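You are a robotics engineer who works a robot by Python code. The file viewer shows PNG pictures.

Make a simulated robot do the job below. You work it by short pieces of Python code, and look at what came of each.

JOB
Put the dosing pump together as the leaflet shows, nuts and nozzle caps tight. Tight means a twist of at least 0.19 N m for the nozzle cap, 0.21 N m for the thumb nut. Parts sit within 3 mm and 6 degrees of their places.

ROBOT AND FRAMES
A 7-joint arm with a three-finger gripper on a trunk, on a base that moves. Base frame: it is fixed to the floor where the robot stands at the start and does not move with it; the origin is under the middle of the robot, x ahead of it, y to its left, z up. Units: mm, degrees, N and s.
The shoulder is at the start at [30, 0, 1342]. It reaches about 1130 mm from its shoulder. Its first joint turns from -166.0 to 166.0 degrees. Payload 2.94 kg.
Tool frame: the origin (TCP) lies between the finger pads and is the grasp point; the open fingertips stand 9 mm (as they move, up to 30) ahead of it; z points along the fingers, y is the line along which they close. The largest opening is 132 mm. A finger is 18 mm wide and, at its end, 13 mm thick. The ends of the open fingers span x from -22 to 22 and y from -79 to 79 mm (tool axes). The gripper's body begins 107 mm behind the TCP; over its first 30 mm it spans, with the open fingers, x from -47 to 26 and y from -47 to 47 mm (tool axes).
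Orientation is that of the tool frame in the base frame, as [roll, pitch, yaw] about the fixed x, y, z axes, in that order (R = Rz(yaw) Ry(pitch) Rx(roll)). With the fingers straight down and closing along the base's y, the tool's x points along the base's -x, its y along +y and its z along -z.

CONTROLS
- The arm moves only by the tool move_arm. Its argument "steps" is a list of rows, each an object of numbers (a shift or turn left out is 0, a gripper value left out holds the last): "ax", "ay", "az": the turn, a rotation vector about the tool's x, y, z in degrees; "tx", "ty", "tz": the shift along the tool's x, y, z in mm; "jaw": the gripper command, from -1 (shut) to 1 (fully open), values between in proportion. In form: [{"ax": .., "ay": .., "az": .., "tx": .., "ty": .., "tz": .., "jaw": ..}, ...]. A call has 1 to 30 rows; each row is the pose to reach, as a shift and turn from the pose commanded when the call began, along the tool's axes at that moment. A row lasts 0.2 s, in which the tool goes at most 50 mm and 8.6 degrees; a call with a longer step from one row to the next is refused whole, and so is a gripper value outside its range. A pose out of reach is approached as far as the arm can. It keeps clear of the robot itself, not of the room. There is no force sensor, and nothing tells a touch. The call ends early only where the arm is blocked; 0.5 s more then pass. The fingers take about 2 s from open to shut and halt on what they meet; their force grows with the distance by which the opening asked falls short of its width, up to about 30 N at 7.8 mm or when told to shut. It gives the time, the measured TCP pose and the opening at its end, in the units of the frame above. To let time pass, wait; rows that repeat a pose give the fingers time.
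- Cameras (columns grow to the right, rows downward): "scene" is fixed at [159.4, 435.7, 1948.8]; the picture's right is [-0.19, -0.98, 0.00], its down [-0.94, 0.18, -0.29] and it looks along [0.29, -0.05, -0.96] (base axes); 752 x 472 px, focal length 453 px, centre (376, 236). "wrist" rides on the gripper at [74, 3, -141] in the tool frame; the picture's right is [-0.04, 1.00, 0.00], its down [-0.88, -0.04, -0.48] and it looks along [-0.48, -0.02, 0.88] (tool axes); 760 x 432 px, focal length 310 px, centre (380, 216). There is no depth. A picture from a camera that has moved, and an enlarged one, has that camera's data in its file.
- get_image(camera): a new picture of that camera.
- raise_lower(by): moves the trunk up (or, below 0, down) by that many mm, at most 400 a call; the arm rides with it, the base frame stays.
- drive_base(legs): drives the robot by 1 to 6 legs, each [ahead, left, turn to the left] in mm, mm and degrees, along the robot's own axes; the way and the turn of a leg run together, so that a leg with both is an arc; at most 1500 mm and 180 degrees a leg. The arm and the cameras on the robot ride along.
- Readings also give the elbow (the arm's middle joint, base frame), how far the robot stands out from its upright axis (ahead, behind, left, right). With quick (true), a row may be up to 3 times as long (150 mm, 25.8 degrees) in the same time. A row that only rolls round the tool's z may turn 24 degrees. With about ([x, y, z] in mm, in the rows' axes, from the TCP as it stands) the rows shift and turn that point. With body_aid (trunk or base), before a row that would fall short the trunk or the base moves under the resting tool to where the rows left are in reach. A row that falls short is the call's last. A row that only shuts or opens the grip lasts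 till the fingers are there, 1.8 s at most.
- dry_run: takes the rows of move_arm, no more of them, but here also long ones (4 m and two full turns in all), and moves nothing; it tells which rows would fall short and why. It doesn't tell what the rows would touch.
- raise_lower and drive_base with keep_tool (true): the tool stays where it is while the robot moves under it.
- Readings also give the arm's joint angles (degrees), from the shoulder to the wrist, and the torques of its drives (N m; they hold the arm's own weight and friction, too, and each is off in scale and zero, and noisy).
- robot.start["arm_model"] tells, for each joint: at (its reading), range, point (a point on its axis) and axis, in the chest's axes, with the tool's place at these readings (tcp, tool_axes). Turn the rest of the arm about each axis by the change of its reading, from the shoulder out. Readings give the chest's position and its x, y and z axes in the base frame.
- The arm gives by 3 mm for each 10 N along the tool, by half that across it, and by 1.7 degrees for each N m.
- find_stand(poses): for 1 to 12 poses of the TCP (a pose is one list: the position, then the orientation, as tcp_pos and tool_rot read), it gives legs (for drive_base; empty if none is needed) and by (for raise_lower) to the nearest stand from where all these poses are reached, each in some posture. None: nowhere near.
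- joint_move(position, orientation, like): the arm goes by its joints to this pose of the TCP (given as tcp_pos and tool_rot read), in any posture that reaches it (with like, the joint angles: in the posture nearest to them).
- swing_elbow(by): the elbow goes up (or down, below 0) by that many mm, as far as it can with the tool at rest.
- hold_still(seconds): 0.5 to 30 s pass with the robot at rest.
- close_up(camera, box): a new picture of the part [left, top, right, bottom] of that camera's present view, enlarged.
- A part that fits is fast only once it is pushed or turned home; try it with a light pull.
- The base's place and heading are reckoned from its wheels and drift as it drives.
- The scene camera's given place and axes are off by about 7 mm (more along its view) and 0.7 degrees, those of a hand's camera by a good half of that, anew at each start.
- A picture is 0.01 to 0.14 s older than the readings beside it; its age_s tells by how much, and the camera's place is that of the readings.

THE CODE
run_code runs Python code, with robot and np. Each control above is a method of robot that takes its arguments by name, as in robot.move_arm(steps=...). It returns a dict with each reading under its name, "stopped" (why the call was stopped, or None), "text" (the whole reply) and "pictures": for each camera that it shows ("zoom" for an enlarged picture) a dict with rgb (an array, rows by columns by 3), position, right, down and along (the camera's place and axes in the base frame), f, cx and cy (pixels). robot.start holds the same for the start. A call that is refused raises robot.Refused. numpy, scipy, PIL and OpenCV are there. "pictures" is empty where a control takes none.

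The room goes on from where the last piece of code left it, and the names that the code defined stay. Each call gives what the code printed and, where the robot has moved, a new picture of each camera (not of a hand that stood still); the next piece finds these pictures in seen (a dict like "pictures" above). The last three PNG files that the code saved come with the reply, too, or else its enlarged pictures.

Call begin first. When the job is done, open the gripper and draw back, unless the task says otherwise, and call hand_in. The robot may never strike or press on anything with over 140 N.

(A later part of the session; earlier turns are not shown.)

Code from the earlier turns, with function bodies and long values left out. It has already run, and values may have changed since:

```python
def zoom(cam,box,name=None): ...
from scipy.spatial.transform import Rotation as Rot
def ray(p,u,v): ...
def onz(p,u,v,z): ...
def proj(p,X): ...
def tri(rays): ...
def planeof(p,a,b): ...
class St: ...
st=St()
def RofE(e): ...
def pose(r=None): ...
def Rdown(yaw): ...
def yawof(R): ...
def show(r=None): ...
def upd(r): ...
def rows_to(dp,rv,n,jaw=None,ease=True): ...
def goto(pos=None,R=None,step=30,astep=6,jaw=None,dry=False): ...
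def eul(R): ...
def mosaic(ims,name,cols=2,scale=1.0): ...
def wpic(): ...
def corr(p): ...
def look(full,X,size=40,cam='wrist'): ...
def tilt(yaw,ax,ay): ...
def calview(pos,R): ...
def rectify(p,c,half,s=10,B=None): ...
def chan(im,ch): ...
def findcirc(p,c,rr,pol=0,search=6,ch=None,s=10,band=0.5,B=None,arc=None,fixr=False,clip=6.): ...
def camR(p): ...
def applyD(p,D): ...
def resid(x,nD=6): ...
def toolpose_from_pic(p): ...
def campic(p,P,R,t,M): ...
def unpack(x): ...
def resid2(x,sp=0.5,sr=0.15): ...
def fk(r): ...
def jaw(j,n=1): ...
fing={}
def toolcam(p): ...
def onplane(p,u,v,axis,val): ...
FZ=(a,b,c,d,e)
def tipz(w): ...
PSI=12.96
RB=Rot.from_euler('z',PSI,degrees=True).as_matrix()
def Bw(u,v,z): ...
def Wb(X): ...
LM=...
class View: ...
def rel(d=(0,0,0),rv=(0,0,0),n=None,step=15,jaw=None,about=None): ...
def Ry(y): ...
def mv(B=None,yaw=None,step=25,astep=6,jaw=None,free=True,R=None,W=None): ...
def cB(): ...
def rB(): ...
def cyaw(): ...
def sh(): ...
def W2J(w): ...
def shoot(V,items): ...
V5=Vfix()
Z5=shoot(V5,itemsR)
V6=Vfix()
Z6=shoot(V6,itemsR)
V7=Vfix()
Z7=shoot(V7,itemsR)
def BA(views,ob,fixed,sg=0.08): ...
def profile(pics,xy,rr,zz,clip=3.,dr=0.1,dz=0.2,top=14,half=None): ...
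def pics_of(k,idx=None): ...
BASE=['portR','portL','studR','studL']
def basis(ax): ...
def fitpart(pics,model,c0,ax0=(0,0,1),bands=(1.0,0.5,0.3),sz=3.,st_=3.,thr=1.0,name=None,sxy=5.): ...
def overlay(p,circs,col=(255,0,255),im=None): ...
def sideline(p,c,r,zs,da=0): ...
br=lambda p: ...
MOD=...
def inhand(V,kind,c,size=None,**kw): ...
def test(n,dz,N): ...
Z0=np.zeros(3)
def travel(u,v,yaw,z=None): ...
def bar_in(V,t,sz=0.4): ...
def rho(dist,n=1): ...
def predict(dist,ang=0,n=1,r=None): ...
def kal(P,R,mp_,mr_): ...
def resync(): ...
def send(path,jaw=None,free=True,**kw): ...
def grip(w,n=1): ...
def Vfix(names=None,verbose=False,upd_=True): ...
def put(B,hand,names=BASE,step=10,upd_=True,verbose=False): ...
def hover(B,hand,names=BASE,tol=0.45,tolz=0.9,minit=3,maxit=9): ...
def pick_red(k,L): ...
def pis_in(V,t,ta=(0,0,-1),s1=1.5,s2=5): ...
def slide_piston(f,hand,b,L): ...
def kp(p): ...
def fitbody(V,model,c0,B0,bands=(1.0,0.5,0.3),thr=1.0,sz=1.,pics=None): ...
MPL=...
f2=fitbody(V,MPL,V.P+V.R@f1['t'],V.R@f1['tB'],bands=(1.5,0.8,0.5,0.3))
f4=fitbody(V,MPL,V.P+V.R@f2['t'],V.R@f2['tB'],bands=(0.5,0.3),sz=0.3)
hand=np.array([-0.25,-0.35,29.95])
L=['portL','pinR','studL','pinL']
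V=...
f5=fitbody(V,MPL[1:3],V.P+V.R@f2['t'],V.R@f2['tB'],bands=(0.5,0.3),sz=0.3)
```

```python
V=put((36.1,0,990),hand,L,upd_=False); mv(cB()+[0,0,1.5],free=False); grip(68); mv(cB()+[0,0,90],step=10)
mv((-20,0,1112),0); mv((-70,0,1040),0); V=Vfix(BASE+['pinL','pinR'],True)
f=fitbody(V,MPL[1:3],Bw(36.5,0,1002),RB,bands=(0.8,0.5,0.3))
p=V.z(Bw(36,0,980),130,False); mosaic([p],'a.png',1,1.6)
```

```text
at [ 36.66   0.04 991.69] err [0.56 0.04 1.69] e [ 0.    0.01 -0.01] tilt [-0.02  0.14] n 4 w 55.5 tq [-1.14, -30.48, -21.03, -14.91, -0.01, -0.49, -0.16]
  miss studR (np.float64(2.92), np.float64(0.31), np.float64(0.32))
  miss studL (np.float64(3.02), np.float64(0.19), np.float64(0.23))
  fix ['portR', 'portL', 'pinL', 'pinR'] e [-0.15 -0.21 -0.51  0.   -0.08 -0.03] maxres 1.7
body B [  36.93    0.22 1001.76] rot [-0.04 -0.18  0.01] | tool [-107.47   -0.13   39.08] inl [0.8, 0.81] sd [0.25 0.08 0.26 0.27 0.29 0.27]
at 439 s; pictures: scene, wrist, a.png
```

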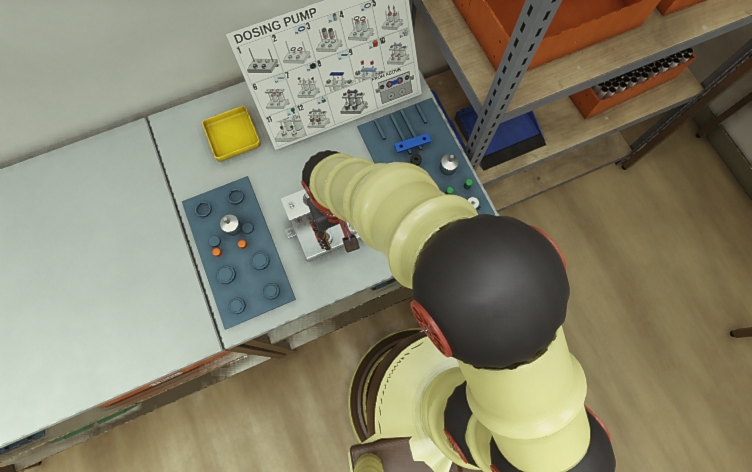

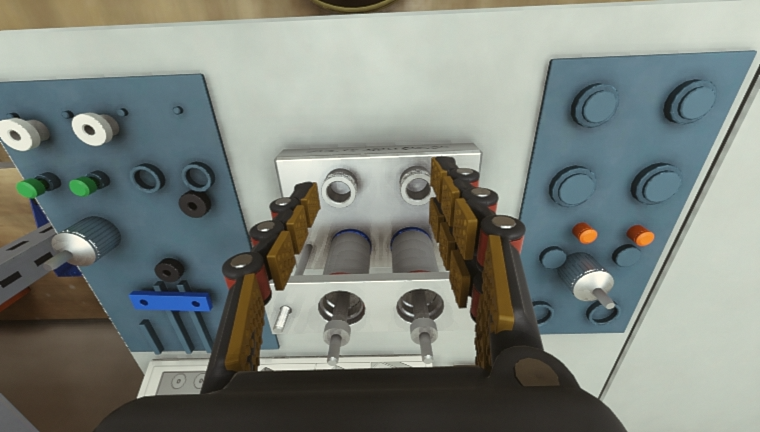

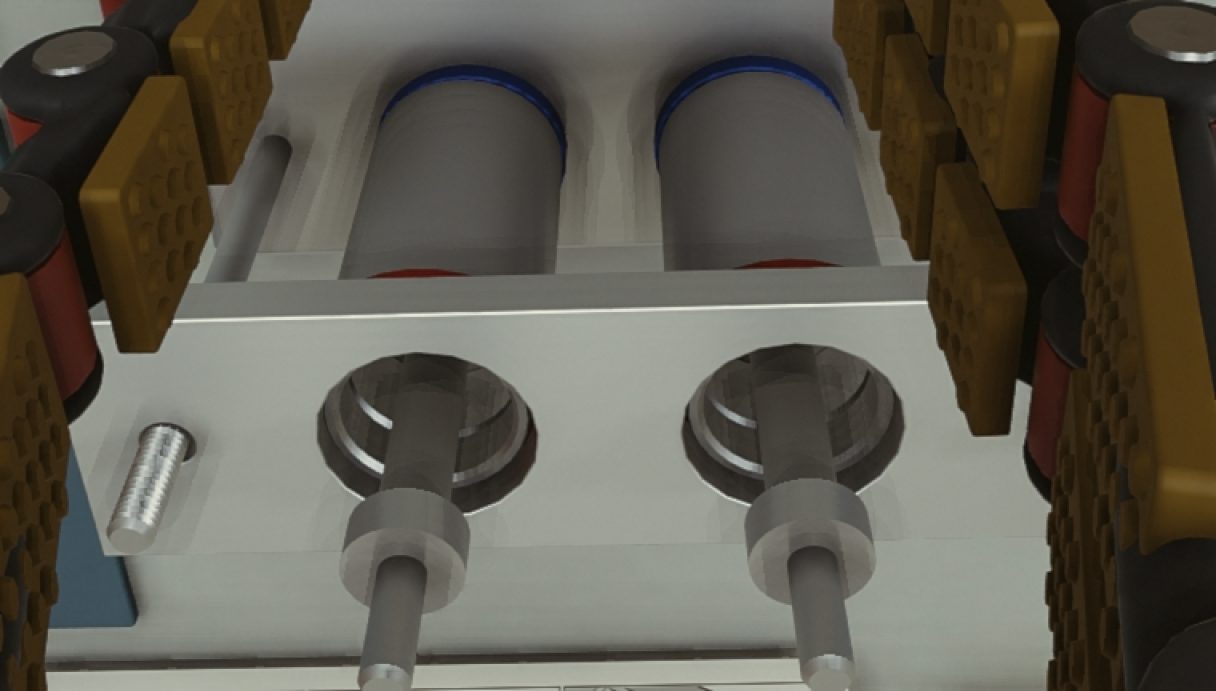

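```python
plate=f
q=toolcam(FZ[2])
for nm,uv in [('k1 cap',(587,170)),('k1 outer',(692,205)),('k1 inner',(470,185)),('k1 top',(590,148)),('tip outer',(445,72))]: print(nm,onplane(q,*uv,0,22 if 'cap' not in nm else 23))
q=toolcam(FZ[3])
for nm,uv in [('th k1 cap',(212,218)),('th outer',(115,258)),('th inner',(325,215)),('tip outer',(352,98))]: print(nm,onplane(q,*uv,0,9 if 'cap' not in nm else 10))
q=toolcam(fing[-0.5][2])
for nm,uv in [('k1',(478,164)),('k1o',(505,175)),('k2',(497,207)),('k2o',(530,217)),('k3',(522,265)),('k3o',(566,275))]: print(nm,onplane(q,*uv,0,22.5))
for nm,uv in [('k1',(256,220)),('k1o',(228,232)),('k2',(232,266)),('k2o',(200,280)),('k3',(198,333)),('k3o',(161,347))]: print('th',nm,onplane(q,*uv,0,9.5))
# right mat holders
for nm,uv in [('ringA',(361,92)),('ringB',(312.5,94))]:
    c_=onz(V5.cam(),*uv,894); gs=[]
    for Vv,Zz in((V5,Z5),(V6,Z6),(V7,Z7)):
        g=findcirc(Vv.cam(Zz['nut1']),c_,(13.5,15.5),-1,search=4); gs.append(ray(g['p'],*g['uv'])); r_=g['r']
    X_,e=tri(gs); print(nm,Wb(X_),e,r_)
```

```text
k1 cap [ 23.    78.44 -20.82]
k1 outer [ 22.    83.9  -25.49]
k1 inner [ 22.    70.2  -20.52]
k1 top [ 22.    81.98 -14.21]
tip outer [22.   78.19  3.83]
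th k1 cap [ 10.   -78.49 -21.34]
th outer [  9.   -84.24 -25.47]
th inner [  9.   -70.6  -19.59]
tip outer [  9.   -78.17   2.63]
k1 [22.5  29.1   0.18]
k1o [22.5  34.47 -8.04]
k2 [ 22.5   29.52 -26.54]
k2o [ 22.5   35.4  -32.11]
k3 [ 22.5   29.8  -51.98]
k3o [ 22.5   36.57 -55.96]
th k1 [  9.5  -28.85  -0.73]
th k1o [  9.5  -34.8   -7.41]
th k2 [  9.5  -29.95 -25.3 ]
th k2o [  9.5  -35.78 -31.19]
th k3 [  9.5  -30.93 -51.33]
th k3o [  9.5  -36.76 -55.46]
ringA [ -40.97 -184.76  895.73] [0.12912469550944133, 0.10890836671214557, 0.02465873282189399] 14.595778038926742
ringB [ -40.94 -237.81  896.38] [0.01551945392947375, 0.009696627931782144, 0.02495636283315396] 14.295618880582776
at 439 s; pictures: none, as the robot has not moved
```

```python
def handpts(w):
    t=tipz(w); P=[]
    for sg,xs in ((1,np.linspace(-23,23,24)),(-1,np.linspace(-10,10,11))):
        for z in np.arange(0,96,3.):
            th=13.5 if z<19 else 22.5 if z<70 else 24
            xx=xs if z>=19 else xs*((abs(xs[0])-1)/abs(xs[0]))
            for y in np.linspace(0,th,8):
                P+= [(x,sg*(w/2+y),t-z) for x in (xx if y in(0,th) or z==0 or z==21 else xx[[0,-1]])]
        for z in np.arange(t-96,-107,-6.):
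            s=(t-96-z)/(t-96+107); y0=w/2*(1-s)+25*s
            P+=[(x,sg*(y0+y),z) for x in xs[::2] for y in(0,12,24)]
    P+=[(x,y,-107) for x in np.linspace(-47,26,16) for y in np.linspace(-47,47,20)]
    P+=[(x,y,-125) for x in np.linspace(26,105,16) for y in np.linspace(-25,30,10)]
    return np.array(P)
_hp={}
def clear(u,v,z,yaw,w,OB_):
    if w not in _hp: _hp[w]=handpts(w)
    P=_hp[w]@Rdown(yaw).T+[u,v,z]; best=(99,None)
    for nm,o in OB_.items():
        if len(o)==5: dr=np.hypot(P[:,0]-o[0],P[:,1]-o[1])-o[2]; z0,z1=o[3:]
        else:
            a=np.maximum(o[0]-P[:,0],P[:,0]-o[1]); b=np.maximum(o[2]-P[:,1],P[:,1]-o[3]); dr=np.where((a>0)&(b>0),np.hypot(a,b),np.maximum(a,b)); z0,z1=o[4:]
        dz=np.maximum(z0-P[:,2],P[:,2]-z1); d=np.where((dr>0)&(dz>0),np.hypot(dr,dz),np.maximum(dr,dz)).min()
        if d<best[0]: best=(round(float(d),1),nm)
    return best
MAT={'ringA':(-41,-184.8,15,887,896),'ringB':(-41,-237.8,15,887,896),'nut1':(-12.6,-194.8,14.7,887,902.4),'nut2':(73.2,-253.4,14.7,887,902.4),'cap2':(23.9,-320.8,21.7,887,930),'cap2t':(23.9,-320.8,5,930,952),
 'gr1':(-40.9,-290.8,9,887,915.4),'gr2':(-40.9,-343.8,9,887,915.4),'seat1':(-94.6,-258.6,14,887,909.4),'seat2':(-92.3,-329.1,14,887,909.4),'yoke':(101,135,-312,-217,896,904.2),'railA':(93,225,-254,-246,887,896),'railB':(93,225,-283,-275,887,896),
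 'base':(-66,66,-105,105,884,911),'post':(20,100,-470,-405,0,2000)}
for k,v_ in enumerate(np.array([-184.8,-237.8,-290.8,-343.8])): MAT['peg%d'%k]=(-109,v_,4,887,894)
PUMP={'plate':(8.5,64.5,-95,95,992,1002),'barL':(36.4,32.4,21.5,917,986),'barR':(36.4,-32.5,21.5,917,986),'redL':(36.5,32.5,25,986,992),'redR':(36.5,-33.2,25,986,992)}
for s_,nm in((1,'L'),(-1,'R')): PUMP.update({'rod'+nm:(36.3,s_*32.2,6,997,1023),'col'+nm:(36.3,s_*32.2,10,1023,1031),'pin'+nm:(36.3,s_*32.2,4,1031,1052),'stud'+nm:(36,s_*78,4,911,1024.3)})
wo=lambda D,*ks:{k:v for k,v in D.items() if k not in ks}
for k in('nut1','nut2'): print(k,[(y,min(clear(*MAT[k][:2],919.5,y,w,wo(MAT,k)) for w in(29,38))) for y in range(-90,91,15)])
for s_ in (1,-1):
    for w in (29,36): print(s_,w,[(y,clear(36,78*s_,1035,y,w,wo(PUMP,'plate','studL','studR'))[0]) for y in range(-180,180,15)])
```

```text
nut1 [(-90, (-3.5, 'ringA')), (-75, (-3.5, 'ringA')), (-60, (-1.1, 'ringA')), (-45, (3.0, 'ringB')), (-30, (3.9, 'ringB')), (-15, (-0.4, 'ringA')), (0, (-3.5, 'ringA')), (15, (-3.5, 'ringA')), (30, (-3.5, 'ringA')), (45, (-3.5, 'ringA')), (60, (-3.5, 'ringA')), (75, (-3.5, 'ringA')), (90, (-3.5, 'ringA'))]
nut2 [(-90, (-3.5, 'railA')), (-75, (-3.4, 'railA')), (-60, (-3.5, 'railA')), (-45, (-3.5, 'railA')), (-30, (-3.5, 'railA')), (-15, (-1.9, 'yoke')), (0, (5.8, 'yoke')), (15, (2.7, 'railB')), (30, (-2.7, 'railB')), (45, (-1.9, 'railB')), (60, (-2.6, 'yoke')), (75, (-3.5, 'railA')), (90, (-3.5, 'railA'))]
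1 29 [(-180, -1.2), (-165, -2.7), (-150, -3.0), (-135, -0.8), (-120, 6.5), (-105, 11.3), (-90, 13.2), (-75, 15.8), (-60, 14.2), (-45, 12.7), (-30, 3.4), (-15, -2.5), (0, -1.2), (15, -2.5), (30, 2.9), (45, 12.2), (60, 14.0), (75, 16.1), (90, 13.3), (105, 11.5), (120, 6.9), (135, -0.3), (150, -3.0), (165, -2.8)]
1 36 [(-180, -3.0), (-165, -3.0), (-150, -3.2), (-135, -0.7), (-120, 6.6), (-105, 12.0), (-90, 13.7), (-75, 16.9), (-60, 14.2), (-45, 12.6), (-30, 3.2), (-15, -3.0), (0, -3.0), (15, -3.0), (30, 2.7), (45, 12.2), (60, 14.0), (75, 16.6), (90, 13.9), (105, 12.3), (120, 6.9), (135, -0.3), (150, -3.0), (165, -3.0)]
-1 29 [(-180, -1.2), (-165, -2.5), (-150, 3.4), (-135, 12.7), (-120, 14.0), (-105, 15.5), (-90, 13.1), (-75, 11.3), (-60, 6.5), (-45, -0.8), (-30, -3.0), (-15, -2.7), (0, -1.2), (15, -2.8), (30, -3.0), (45, -0.3), (60, 6.9), (75, 11.5), (90, 13.2), (105, 15.8), (120, 13.8), (135, 12.2), (150, 2.9), (165, -2.5)]
-1 36 [(-180, -3.0), (-165, -3.0), (-150, 3.2), (-135, 12.6), (-120, 14.0), (-105, 16.5), (-90, 13.6), (-75, 12.0), (-60, 6.6), (-45, -0.7), (-30, -3.2), (-15, -3.0), (0, -3.0), (15, -3.0), (30, -3.0), (45, -0.3), (60, 6.9), (75, 12.3), (90, 13.7), (105, 16.2), (120, 13.8), (135, 12.2), (150, 2.7), (165, -3.0)]
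at 439 s; pictures: none, as the robot has not moved
```

```python
print([(y,min(clear(*MAT['nut1'][:2],920,y,w,wo(MAT,'nut1')) for w in(28,36))) for y in range(-48,-24,3)])
print([(y,min(clear(*MAT['nut2'][:2],920,y,w,wo(MAT,'nut2')) for w in(28,36))) for y in range(-6,16,3)])
MOD['nut']=[dict(r=13.45,dz=0,pol=-1,ch=(1,0,0)),dict(r=5.4,dz=0,pol=1,ch=(1,0,0))]
c=Wb(LM['nut1']['c']); L=['gr1','gr2','seat1','seat2','nut2','cap2','yokeL']
travel(c[0],c[1],-36); grip(36); V=put((c[0],c[1],990),Z0,L,step=20); V=put((c[0],c[1],945),Z0,L+['nut1'],step=15); print(V.used)
f0=inhand(V,'nut',Bw(*c),bands=(0.6,0.3),sz=0.5,thr=0.25)
V=hover((c[0],c[1],920),Z0,L+['nut1'],tol=0.45,tolz=0.7,minit=2); f0=inhand(V,'nut',Bw(*c),bands=(0.6,0.3),sz=0.5,thr=0.25)
mosaic([br({'rgb':x}) for x in f0['vis']],'a.png',1)
```

```text
[(-48, (2.4, 'ringA')), (-45, (3.2, 'ringA')), (-42, (4.0, 'ringA')), (-39, (4.8, 'ringA')), (-36, (5.0, 'ringB')), (-33, (5.0, 'ringB')), (-30, (4.9, 'ringB')), (-27, (4.6, 'ringA'))]
[(-6, (2.6, 'yoke')), (-3, (4.2, 'yoke')), (0, (5.8, 'yoke')), (3, (6.6, 'yoke')), (6, (7.4, 'yoke')), (9, (6.0, 'railB')), (12, (4.4, 'railB')), (15, (3.0, 'railB'))]
at [ -11.89 -193.78  989.33] err [ 0.72  0.97 -0.67] e [ 0.19  0.26 -0.18] tilt [-0.18  0.37] n 4 w 36.3 tq [-1.09, -31.65, -20.63, -13.16, -0.23, 0.02, -0.17]
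at [ -12.18 -195.82  943.37] err [ 0.43 -1.07 -1.63] e [ 0.23 -0.55 -0.85] tilt [-0.25  0.37] n 5 w 36.3 tq [-0.57, -32.73, -20.42, -11.85, -0.17, 0.02, -0.26]
['gr1', 'gr2', 'seat1', 'seat2', 'yokeL']
nut B [ -12.55 -194.87  902.07] tilt [ 0.41 -0.21] | tool [ 0.55  0.44 41.31] tilt [-0.03  0.22] inl [0.55, 1.0] sd [0.13 0.07 0.37 0.56 0.52]
at [ -12.53 -194.47  921.8 ] err [ 0.08  0.28 -1.2 ] e [ 0.06  0.16 -0.79] tilt [-0.09  0.36] n 5 w 36.3 tq [-0.33, -33.35, -20.36, -11.38, -0.08, -0.09, -0.22]
at [ -12.86 -194.49  921.07] err [-0.25  0.26  1.07] e [-0.15  0.29  0.34] tilt [-0.08  0.36] n 5 w 36.3 tq [-0.94, -32.74, -20.12, -11.94, -0.15, -0.04, -0.26]
at [ -11.75 -194.96  918.87] err [ 0.86 -0.21 -1.13] e [ 0.55  0.06 -0.62] tilt [-0.11  0.36] n 5 w 36.3 tq [-0.52, -33.57, -20.15, -11.57, -0.11, 0.01, -0.23]
at [ -12.69 -194.74  919.64] err [-0.07  0.01 -0.36] e [ 0.35  0.05 -0.74] tilt [-0.08  0.35] n 5 w 36.3 tq [-1.04, -33.34, -19.75, -10.95, -0.08, -0.04, -0.22]
nut B [ -12.57 -194.8   902.33] tilt [ 0.5  -0.33] | tool [-0.21 -0.06 17.31] tilt [-0.32  0.27] inl [0.71, 0.98] sd [0.12 0.06 0.29 0.46 0.46]
at 449 s; pictures: scene, wrist, a.png
```

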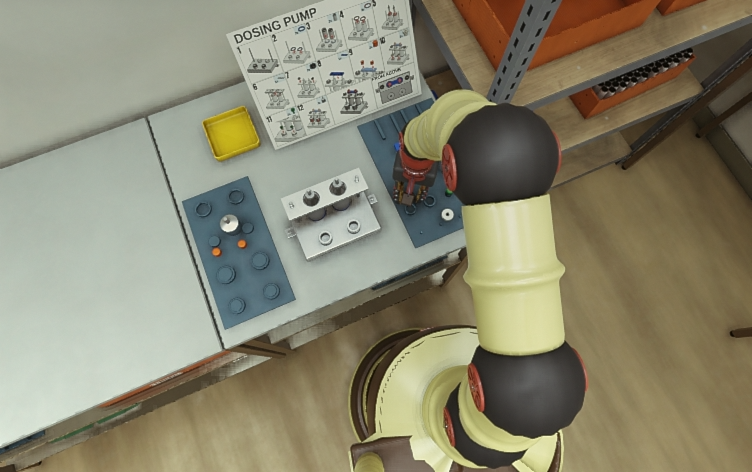

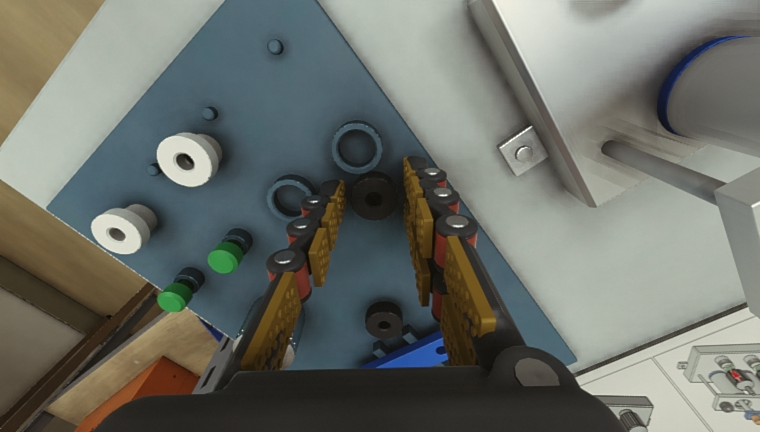

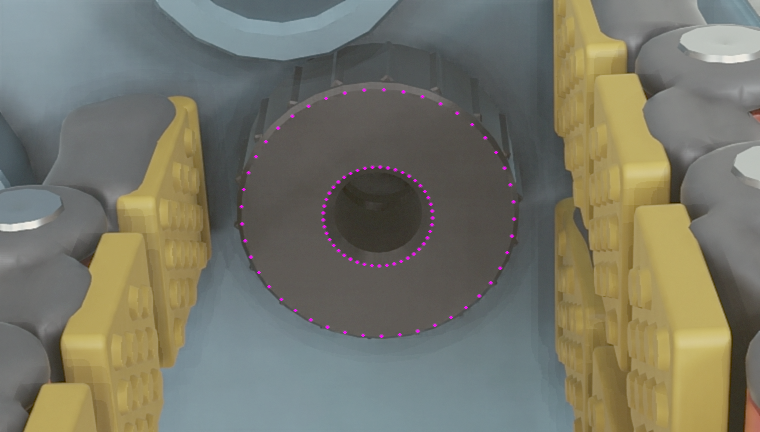

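```python
grip(20); sh(); V=Vfix(L,upd_=False); f1=inhand(V,'nut',Bw(*c),bands=(1.0,0.6,0.3),sz=0.5,thr=0.25)
mv(cB()+[0,0,25],step=5); V=Vfix(L); f2=inhand(V,'nut',V.P+V.R@f1['t'],bands=(0.6,0.3),sz=0.3,thr=0.25); del LM['nut1']; del MAT['nut1']
travel(36,-78,-62); L=['portR','portL','pinR','pinL']; V=Vfix(L+['studR'],True)
mosaic([br({'rgb':x}) for x in f1['vis']+f2['vis']],'a.png',2)
```

```text
cmd [ -13.03 -194.79  920.39] -35.8 read-cmd [-0.21 -0.84 -0.29] rot [-0.01  0.   -0.07] w 26.0 J7 20.8 tq [-0.65, -33.38, -20.27, -12.14, -0.16, -0.08, -0.19]
nut B [ -12.55 -194.55  902.55] tilt [ 0.2  -0.05] | tool [-0.29  0.39 17.43] tilt [0.13 0.2 ] inl [0.68, 0.94] sd [0.13 0.07 0.33 0.48 0.47]
nut B [ -13.01 -193.99  927.62] tilt [ 0.42 -0.26] | tool [-0.24  0.4  17.35] tilt [-0.18  0.21] inl [0.66, 0.97] sd [0.1  0.06 0.25 0.46 0.46]
  miss portL None
  fix ['portR', 'pinR', 'pinL', 'studR'] e [-0.91  1.38 -1.05  0.11 -0.19  0.02] maxres 1.0
at 456 s; pictures: scene, wrist, a.png
```

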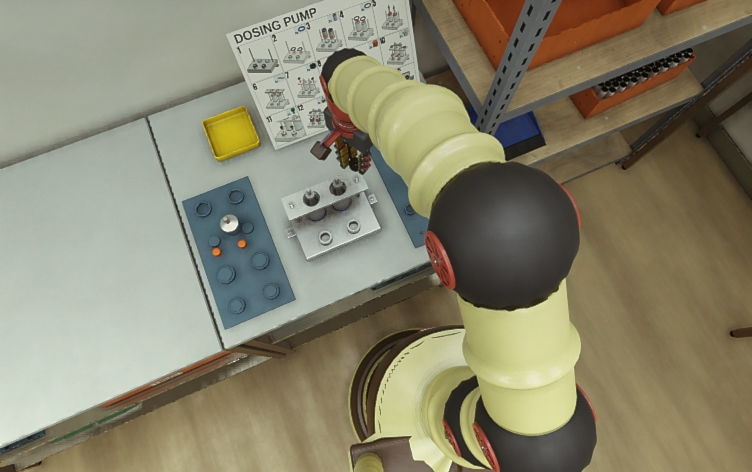

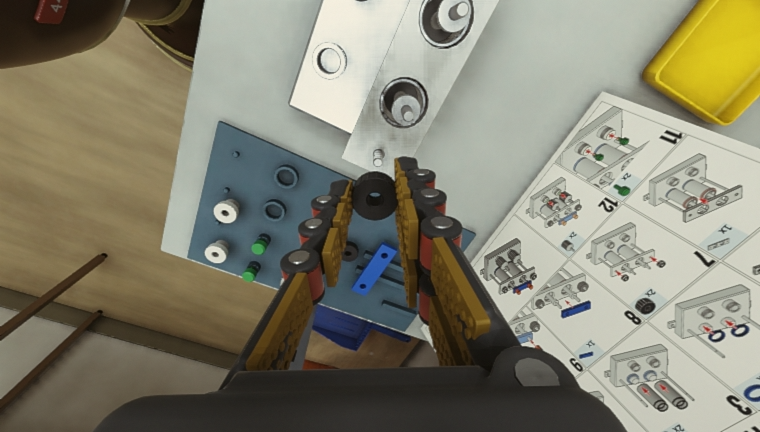

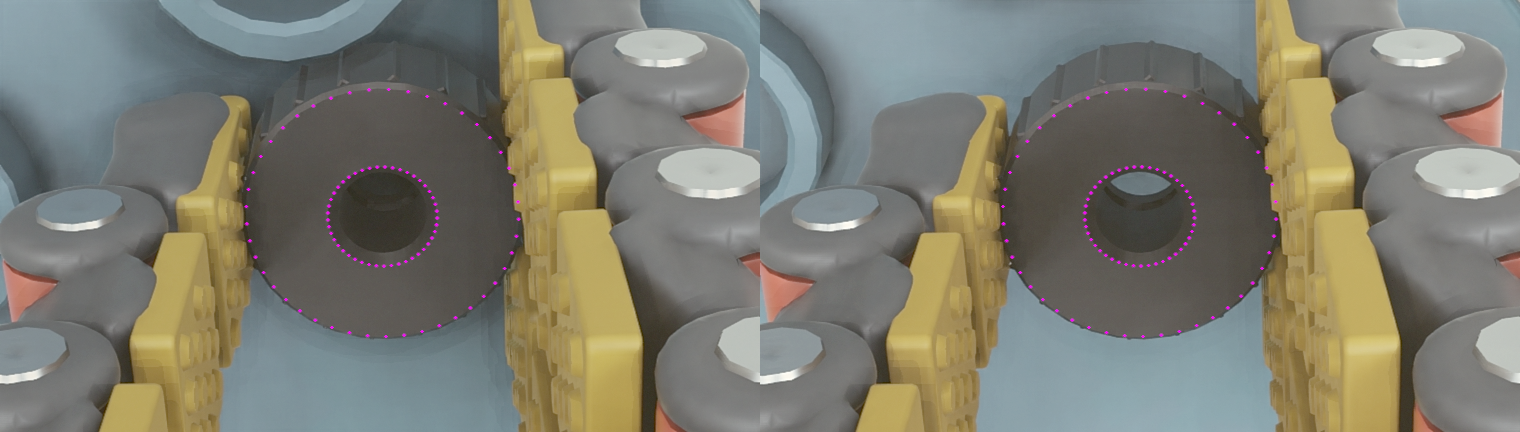

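```python
def tq(n=6):
    T=np.array([upd(robot.hold_still(seconds=0.5))['joint torques'] for i in range(n)]); return T.mean(0),T.std(0)
ntop=(f1['t']+f2['t'])/2; hand=ntop+[0,0,15.4]
V=put((36,-78,1045),hand,L+['studR'],step=15); V=hover((36,-78,1026),hand,L,tol=0.4); T0,s0=tq(8); print('idle',T0,s0)
for z in (1022.5,1019,1015.5,1012,1009,1006,1003):
    V=put((36,-78,z),hand,L,upd_=False)
    if V.err[2]>1.8: print('resistance'); break
f=inhand(V,'nut',V.P+V.R@ntop,bands=(0.8,0.5,0.3),sz=0.7,thr=0.25); print(tq()[0]-T0)
mosaic([br({'rgb':x}) for x in f['vis']],'a.png',1)
```

```text
at [  36.43  -78.52 1043.88] err [ 0.43 -0.52 -1.12] e [ 0.26 -0.23 -0.59] tilt [ 0.09 -0.22] n 2 w 26.0 tq [-0.67, -31.18, -21.56, -15.65, -0.22, -0.02, -0.24]
at [  37.14  -78.02 1032.1 ] err [ 1.14 -0.02  0.1 ] e [0.85 0.02 0.02] tilt [ 0.   -0.25] n 2 w 26.0 tq [-1.1, -31.98, -21.66, -15.11, -0.17, -0.07, -0.17]
at [  36.61  -77.46 1029.42] err [0.61 0.54 0.42] e [1.02 0.44 0.31] tilt [ 0.04 -0.22] n 2 w 26.0 tq [-1.03, -32.33, -21.61, -15.11, -0.05, -0.07, -0.29]
at [  36.38  -78.04 1026.67] err [ 0.38 -0.04  0.67] e [0.95 0.26 0.67] tilt [ 0.06 -0.2 ] n 2 w 26.0 tq [-0.75, -31.79, -21.26, -15.05, -0.23, -0.08, -0.19]
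idle [ -0.82 -31.56 -21.66 -15.44  -0.13  -0.    -0.21] [0.19 0.28 0.21 0.28 0.02 0.05 0.02]
at [  35.72  -78.67 1022.77] err [-0.28 -0.67  0.27] e [0.57 0.16 0.4 ] tilt [ 0.04 -0.21] n 2 w 26.0 tq [-0.89, -31.98, -22.03, -14.73, -0.21, -0.13, -0.18]
at [  35.82  -78.42 1019.96] err [-0.18 -0.42  0.96] e [0.34 0.1  0.24] tilt [ 0.05 -0.24] n 2 w 26.0 tq [-0.66, -32.63, -21.77, -14.86, -0.11, -0.07, -0.21]
at [  36.03  -78.12 1015.98] err [ 0.03 -0.12  0.48] e [0.2  0.06 0.15] tilt [ 0.06 -0.26] n 2 w 26.0 tq [-0.81, -32.08, -21.78, -14.86, -0.07, -0.07, -0.3]
at [  36.69  -78.25 1011.88] err [ 0.69 -0.25 -0.12] e [0.12 0.03 0.09] tilt [-0.02 -0.23] n 2 w 26.0 tq [-0.55, -33.01, -21.99, -15.31, -0.06, -0.41, -0.2]
at [  36.64  -78.15 1008.84] err [ 0.64 -0.15 -0.16] e [0.07 0.02 0.05] tilt [-0.01 -0.25] n 2 w 26.0 tq [-1.0, -32.49, -22.49, -15.49, -0.16, -0.18, -0.19]
at [  36.38  -77.96 1007.26] err [0.38 0.04 1.26] e [0.04 0.01 0.03] tilt [ 0.01 -0.25] n 2 w 26.0 tq [-1.29, -31.13, -22.13, -16.35, -0.13, -0.58, -0.17]
at [  36.04  -78.08 1006.89] err [ 0.04 -0.08  3.89] e [0.03 0.01 0.02] tilt [-0.   -0.28] n 2 w 26.0 tq [-1.07, -26.88, -19.29, -14.5, -0.18, -1.33, -0.16]
resistance
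nut B [  36.    -78.03 1022.26] tilt [ 0.68 -0.28] | tool [-0.26  0.35 17.42] tilt [-0.81  0.34] inl [0.62, 0.94] sd [0.11 0.15 0.38 0.46 0.52]
[ 0.08  3.82  2.5  -0.09  0.06 -1.75 -0.02]
at 469 s; pictures: scene, wrist, a.png
```

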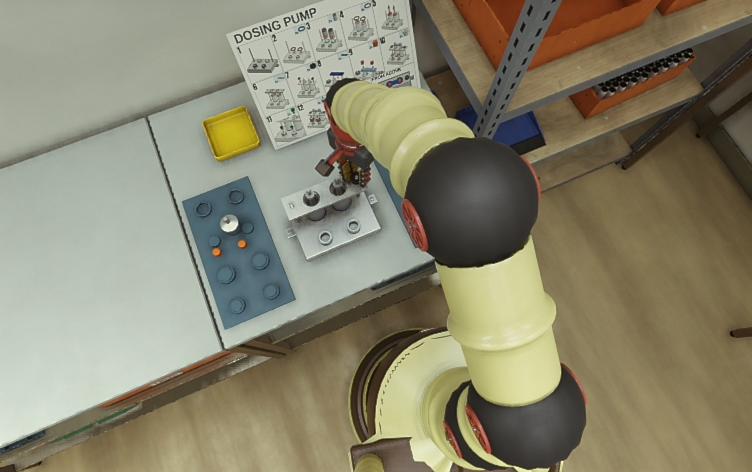

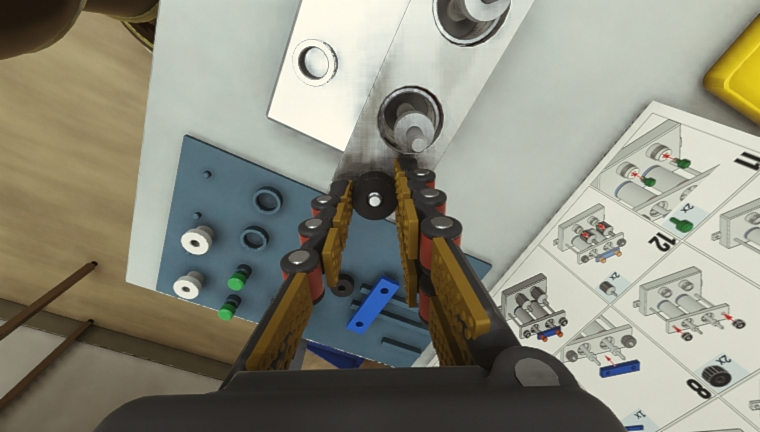

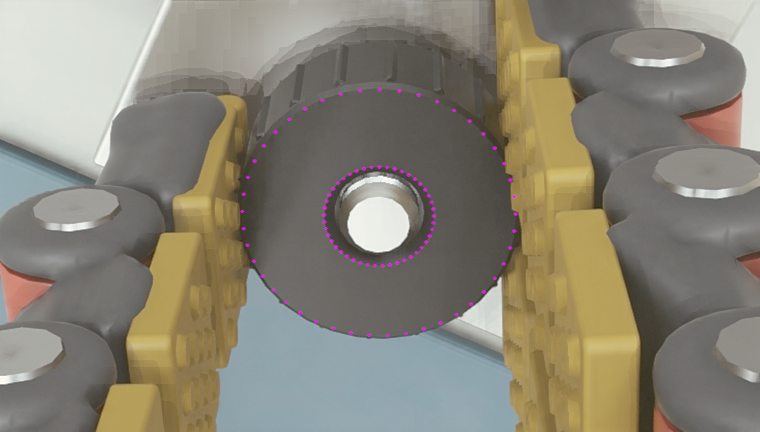

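```python
def turn(da,dz,hand,astep=6):
    """turn by da (deg, + = counterclockwise from above) about the vertical through the held part"""
    n=int(np.ceil(abs(da)/astep)); A=st.cP+st.cR@hand; path=[]
    for i in range(1,n+1):
        Q=Rot.from_euler('z',da*i/n,degrees=True).as_matrix(); R=Q@st.cR; path.append((A+[0,0,dz*i/n]-R@hand,R))
    return send(path,free=False)
def status(hand,L,T0,n=3):
    V=Vfix(L,upd_=False); V.X=Wb(V.P+V.R@hand); T=tq(n)[0]-T0; V.T=T; cm=Wb(st.cP+st.cR@hand)
    print('part',V.X,'-cmd',V.X-cm,'yaw %.1f (cmd %.1f)'%((yawof(V.R)-PSI+180)%360-180,cyaw()),'n',len(V.used),'w',st.r['gripper_width'],'dT',T); return V
V=put((36,-78,1005),hand,L,upd_=False)
for i in range(3):
    turn(-26,-0.2,hand); V=status(hand,L,T0)
f=inhand(V,'nut',V.P+V.R@ntop,bands=(0.8,0.5,0.3),sz=0.7,thr=0.25)
mosaic([br({'rgb':x}) for x in f['vis']],'a.png',1)
```

```text
at [  36.06  -78.07 1006.92] err [ 0.06 -0.07  1.92] e [0.02 0.   0.01] tilt [ 0.01 -0.19] n 2 w 26.0 tq [-0.9, -30.81, -21.56, -16.86, -0.05, -1.62, -0.21]
part [  36.01  -78.15 1006.77] -cmd [ 0.03 -0.15  1.98] yaw -87.7 (cmd -88.0) n 2 w 26.0 dT [ 1.49 -0.04 -0.2  -0.5  -0.72 -0.83  0.02]
part [  36.03  -78.11 1006.92] -cmd [ 0.04 -0.1   2.33] yaw -113.6 (cmd -114.0) n 3 w 26.0 dT [-1.6   1.19  0.15 -0.99  0.56 -1.65  0.07]
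part [  35.86  -78.11 1006.48] -cmd [-0.13 -0.11  2.09] yaw -139.8 (cmd -140.0) n 4 w 26.0 dT [-1.15  1.56  0.34 -1.11  0.4  -1.28  0.03]
nut B [  36.    -78.   1022.16] tilt [-1.1  -0.79] | tool [-0.18  0.39 17.11] tilt [-1.72 -0.15] inl [0.69, 1.0] sd [0.11 0.13 0.35 0.48 0.46]
at 478 s; pictures: scene, wrist, a.png
```

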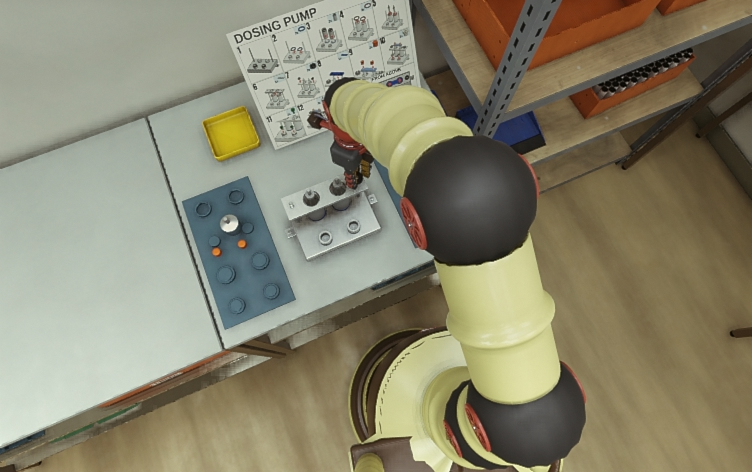

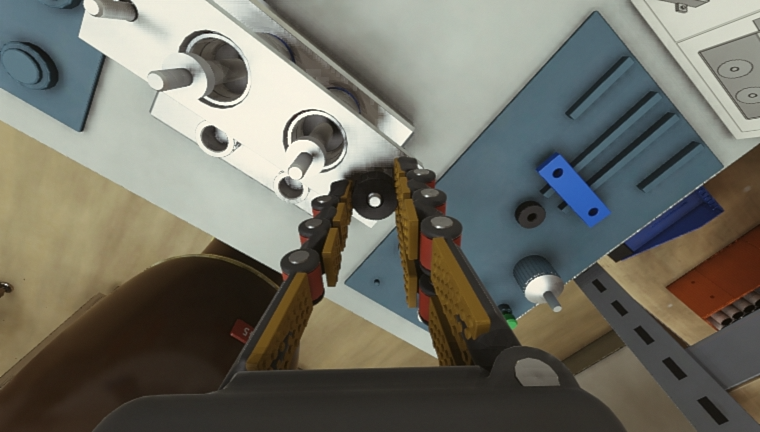

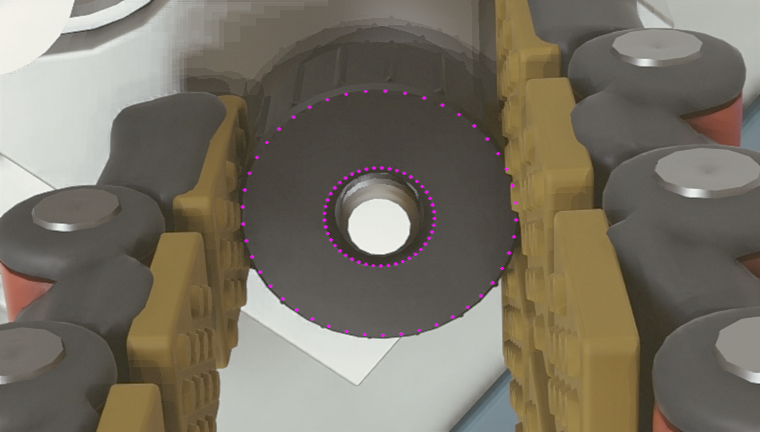

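```python
def nutz(V,sv,z0):
    c=Bw(36,sv,z0); p=V.z(c,36); f=fitpart([p],MOD['nut'],c,bands=(0.8,0.5,0.3),sz=1.,thr=0.25,st_=2)
    g=findcirc(p,Bw(36,sv,1024.3),2.99,0,search=1,band=0.25,clip=3)
    # height if the nut is coaxial with the stud
    o,d=ray(p,*proj(p,f['c'])); s=g['c'][:2]; k=((s-o[:2])@d[:2])/(d[:2]@d[:2]); Xn=o+k*d
    print('   nut top: fit',Wb(f['c']),'tilt',np.degrees(RB.T@f['ax'])[:2],'| coaxial z %.2f side %.2f'%(Xn[2],np.linalg.norm(Xn[:2]-s)),'stud',Wb(g['c'])[:2],g['inl']); f['z']=Xn[2]; return f
f=nutz(V,-78,1022.2)
mv(cB()+[0,0,1.8],free=False); grip(37); V=Vfix(L); f=nutz(V,-78,1022.2)
turn(78,0,np.array([0,0,30.])); V=hover((36,-78,1022),np.array([0,0.3,17.4]),L,tol=0.4,tolz=0.7,minit=1); f=nutz(V,-78,1022.2)
mosaic([br({'rgb':x}) for x in f['vis']],'a.png',1)
```

```text
nut top: fit [  36.03  -77.98 1022.23] tilt [-1.14 -0.82] | coaxial z 1022.22 side 0.00 stud [ 36.02 -77.98] 1.0
   nut top: fit [  36.12  -77.95 1022.35] tilt [-0.89 -0.57] | coaxial z 1022.28 side 0.00 stud [ 36.09 -77.98] 1.0
at [  36.84  -77.53 1022.59] err [0.84 0.47 0.59] e [0.45 0.2  0.31] tilt [0.37 0.11] n 2 w 37.3 tq [-0.94, -32.56, -21.33, -14.54, -0.1, -0.07, -0.27]
at [  35.7   -78.1  1021.97] err [-0.3  -0.1  -0.03] e [0.15 0.05 0.22] tilt [0.33 0.13] n 2 w 37.3 tq [-0.55, -32.03, -21.23, -14.45, -0.11, -0.09, -0.23]
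   nut top: fit [  35.97  -77.87 1022.39] tilt [ 0.71 -0.63] | coaxial z 1022.28 side 0.00 stud [ 36.   -77.92] 1.0
at 484 s; pictures: scene, wrist, a.png
```

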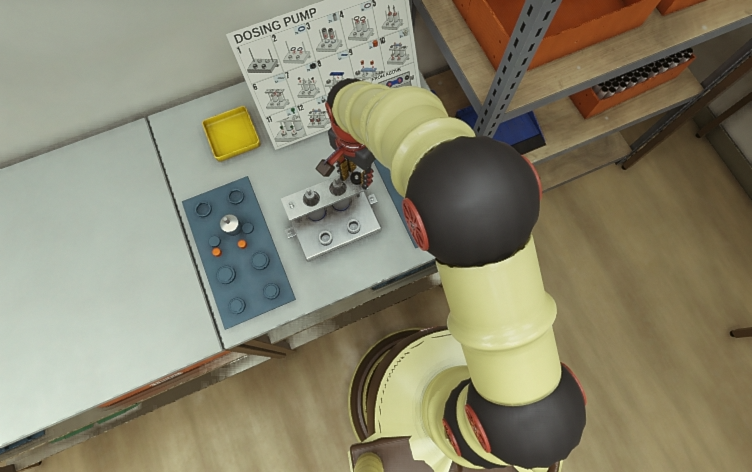

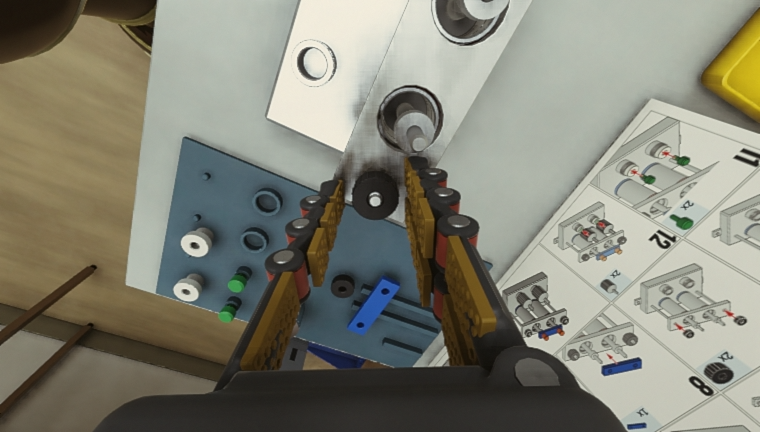

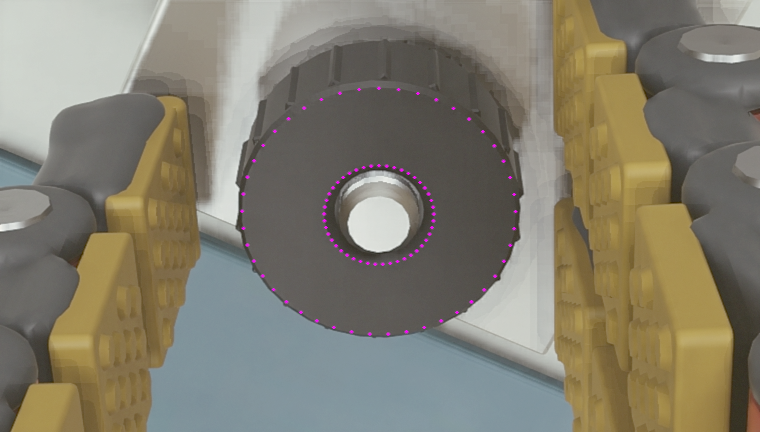

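```python
import io,contextlib
def quiet(fn,*a,**k):
    with contextlib.redirect_stdout(io.StringIO()): return fn(*a,**k)
HN=np.array([0,0.3,17.4]); total={'nutR':78}
def nut_stroke(name,sv,z,L,T0,segs=(26,26,26),lim=0.3,press=0.8):
    grip(20); done=0; tight=False
    mv(cB()-[0,0,press],free=False)
    for a in segs:
        turn(-a,-0.1,HN); done+=a; V=status(HN,L,T0)
        if abs(V.T[6])>lim: tight=True; break
    f=nutz(V,sv,z); total[name]+=done; print(name,'total',total[name]); return f,done,tight,V
def nut_back(done,sv,z,L):
    grip(37); turn(done,0.8,HN); return quiet(hover,(36,sv,z),HN,L,tol=0.5,tolz=0.8,minit=1,maxit=5)
for k in range(2):
    f,done,tight,V=nut_stroke('nutR',-78,f['z'],L,T0)
    if tight: break
    V=nut_back(done,-78,f['z'],L)
mosaic([br({'rgb':x}) for x in f['vis']],'a.png',1)
```

```text
part [  35.32  -77.83 1022.15] -cmd [-0.27  0.33  1.29] yaw -88.0 (cmd -88.3) n 2 w 26.6 dT [ 1.56  1.77  1.69  1.9  -0.84  0.45  0.06]
part [  35.77  -77.6  1022.  ] -cmd [0.18 0.57 1.24] yaw -113.3 (cmd -114.3) n 3 w 26.6 dT [ 1.43  1.17  1.65  2.18 -0.67  0.29 -0.02]
part [  35.93  -77.63 1021.79] -cmd [0.34 0.53 1.13] yaw -139.5 (cmd -140.3) n 4 w 26.6 dT [ 2.19  1.28  0.77  0.37 -0.97 -0.38  0.03]
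   nut top: fit [  36.07  -78.   1022.12] tilt [-0.83 -0.71] | coaxial z 1022.01 side 0.03 stud [ 36.02 -78.01] 1.0
nutR total 156
part [  36.05  -79.38 1021.7 ] -cmd [-0.13 -1.32  0.55] yaw -87.7 (cmd -88.2) n 2 w 27.2 dT [-1.46  0.94  2.22  2.9   0.44  0.76  0.06]
part [  36.01  -79.12 1022.06] -cmd [-0.18 -1.06  1.01] yaw -113.7 (cmd -114.2) n 3 w 27.2 dT [ 0.07  0.58  0.12 -0.73 -0.03 -0.99 -0.05]
part [  35.45  -79.09 1021.68] -cmd [-0.74 -1.03  0.73] yaw -140.0 (cmd -140.2) n 4 w 27.2 dT [ 0.7   0.92  0.   -1.03 -0.1  -0.83 -0.01]
   nut top: fit [  36.1   -77.96 1021.77] tilt [-0.82 -0.64] | coaxial z 1021.70 side 0.02 stud [ 36.07 -77.96] 1.0
nutR total 234
at 513 s; pictures: scene, wrist, a.png
```

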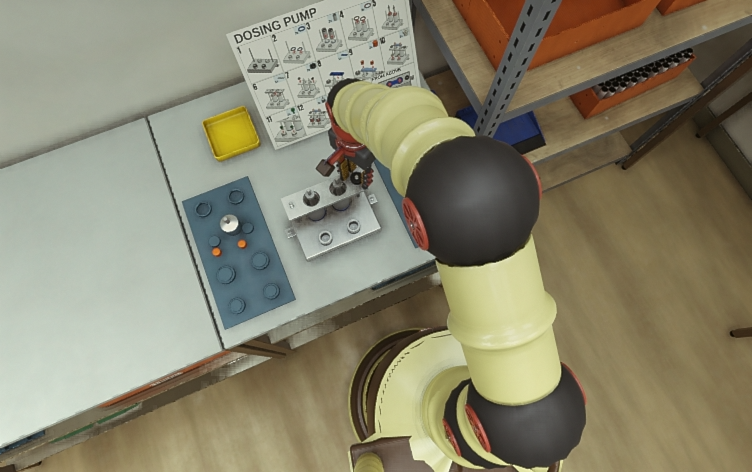

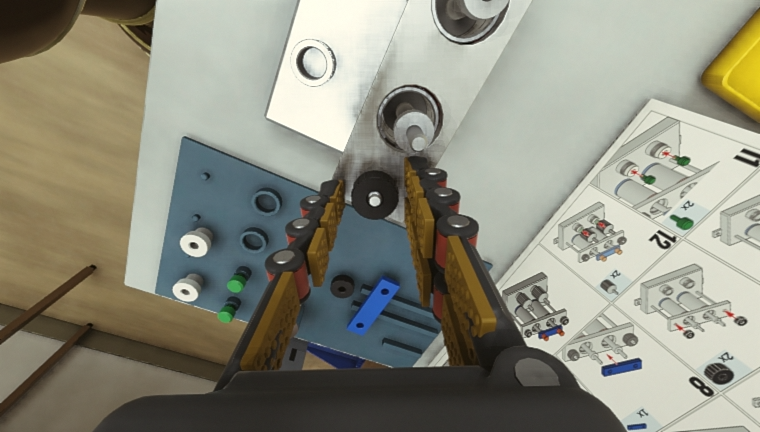

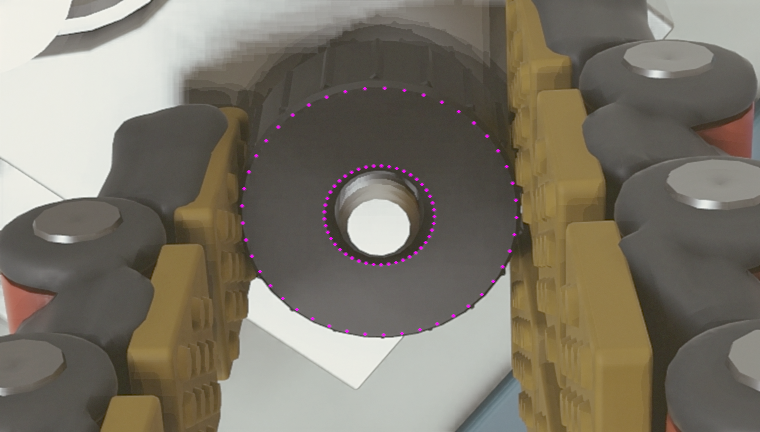

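```python
def run_down(name,sv,z,L,T0,zstop,maxn=8,segs=(39,39)):
    for k in range(maxn):
        if z<zstop: break
        grip(20); mv(cB()-[0,0,0.5],free=False); done=0; ts=[]
        for a in segs:
            r=turn(-a,-0.14,HN); done+=a; ts.append(round(tq(2)[0][6]-T0[6],2))
            if abs(ts[-1])>0.17 or r['stopped']: break
        V=Vfix(L,upd_=False); f=quiet(nutz,V,sv,z-0.27); z=f['z']; total[name]+=done
        print(name,total[name],'z %.2f'%z,'twist',ts,'w',st.r['gripper_width'],'hand',Wb(V.P+V.R@HN))
        if abs(ts[-1])>0.17 or st.r['stopped']: print('torque rise'); return z,f,done
        nut_back(done,sv,z,L)
    return z,f,0
z,f,pend=run_down('nutR',-78,f['z'],L,T0,1018.0,maxn=8)
mosaic([br({'rgb':x}) for x in f['vis']],'a.png',1,0.6)
```

```text
nutR 312 z 1021.50 twist [np.float64(-0.04), np.float64(-0.01)] w 26.3 hand [  36.25  -78.39 1021.28]
nutR 390 z 1021.19 twist [np.float64(-0.01), np.float64(-0.04)] w 26.5 hand [  36.41  -77.44 1021.54]
nutR 468 z 1020.94 twist [np.float64(0.04), np.float64(0.02)] w 26.2 hand [  36.32  -77.27 1021.31]
nutR 546 z 1020.68 twist [np.float64(-0.03), np.float64(-0.0)] w 26.5 hand [  36.76  -77.77 1020.36]
nutR 624 z 1020.40 twist [np.float64(0.04), np.float64(0.02)] w 25.9 hand [  36.3   -78.02 1020.68]
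nutR 702 z 1020.14 twist [np.float64(-0.01), np.float64(0.01)] w 26.4 hand [  35.89  -77.67 1020.03]
nutR 780 z 1019.86 twist [np.float64(0.04), np.float64(0.02)] w 26.5 hand [  36.11  -77.82 1019.44]
nutR 858 z 1019.58 twist [np.float64(-0.04), np.float64(-0.03)] w 26.0 hand [  36.55  -78.29 1020.03]
at 615 s; pictures: scene, wrist, a.png
```

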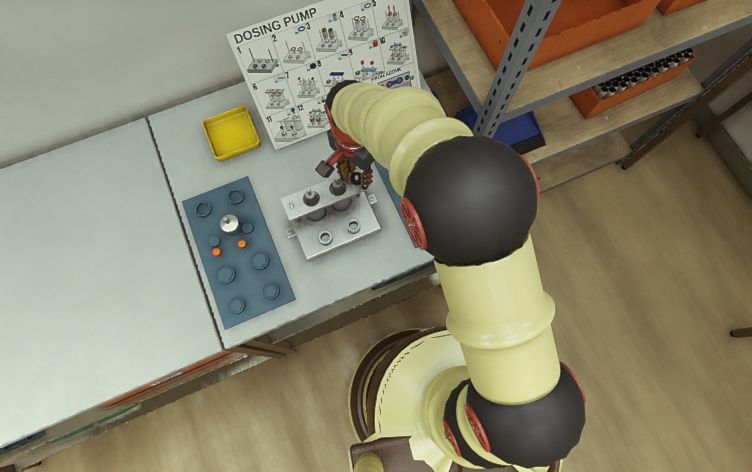

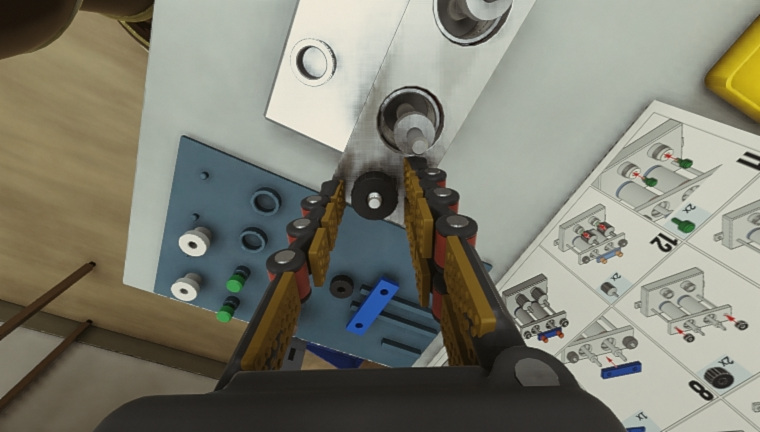

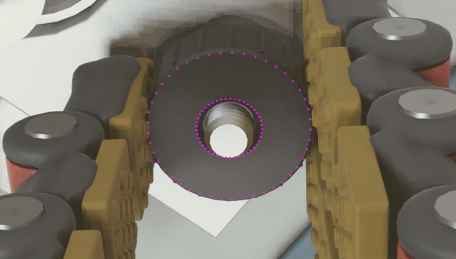

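```python
z,f,pend=run_down('nutR',-78,z,L,T0,1017.75,maxn=8,segs=(26,26,26)); zR=z
mosaic([br({'rgb':x}) for x in f['vis']],'a.png',1,0.6)
```

```text
nutR 936 z 1019.28 twist [np.float64(0.01), np.float64(-0.0), np.float64(-0.03)] w 26.4 hand [  36.42  -77.67 1018.94]
nutR 1014 z 1019.03 twist [np.float64(0.02), np.float64(0.0), np.float64(0.02)] w 26.2 hand [  35.57  -78.09 1018.66]
nutR 1092 z 1018.76 twist [np.float64(0.03), np.float64(0.03), np.float64(0.07)] w 26.8 hand [  36.19  -77.99 1018.66]
nutR 1170 z 1018.48 twist [np.float64(-0.03), np.float64(-0.04), np.float64(0.01)] w 26.0 hand [  36.52  -78.2  1018.98]
nutR 1248 z 1018.24 twist [np.float64(-0.03), np.float64(0.0), np.float64(0.05)] w 26.4 hand [  36.45  -77.53 1018.11]
nutR 1326 z 1017.93 twist [np.float64(0.04), np.float64(0.01), np.float64(0.02)] w 26.6 hand [  35.54  -78.22 1017.63]
nutR 1404 z 1017.67 twist [np.float64(0.0), np.float64(-0.03), np.float64(0.04)] w 26.6 hand [  36.38  -77.92 1017.31]
at 712 s; pictures: scene, wrist, a.png
```

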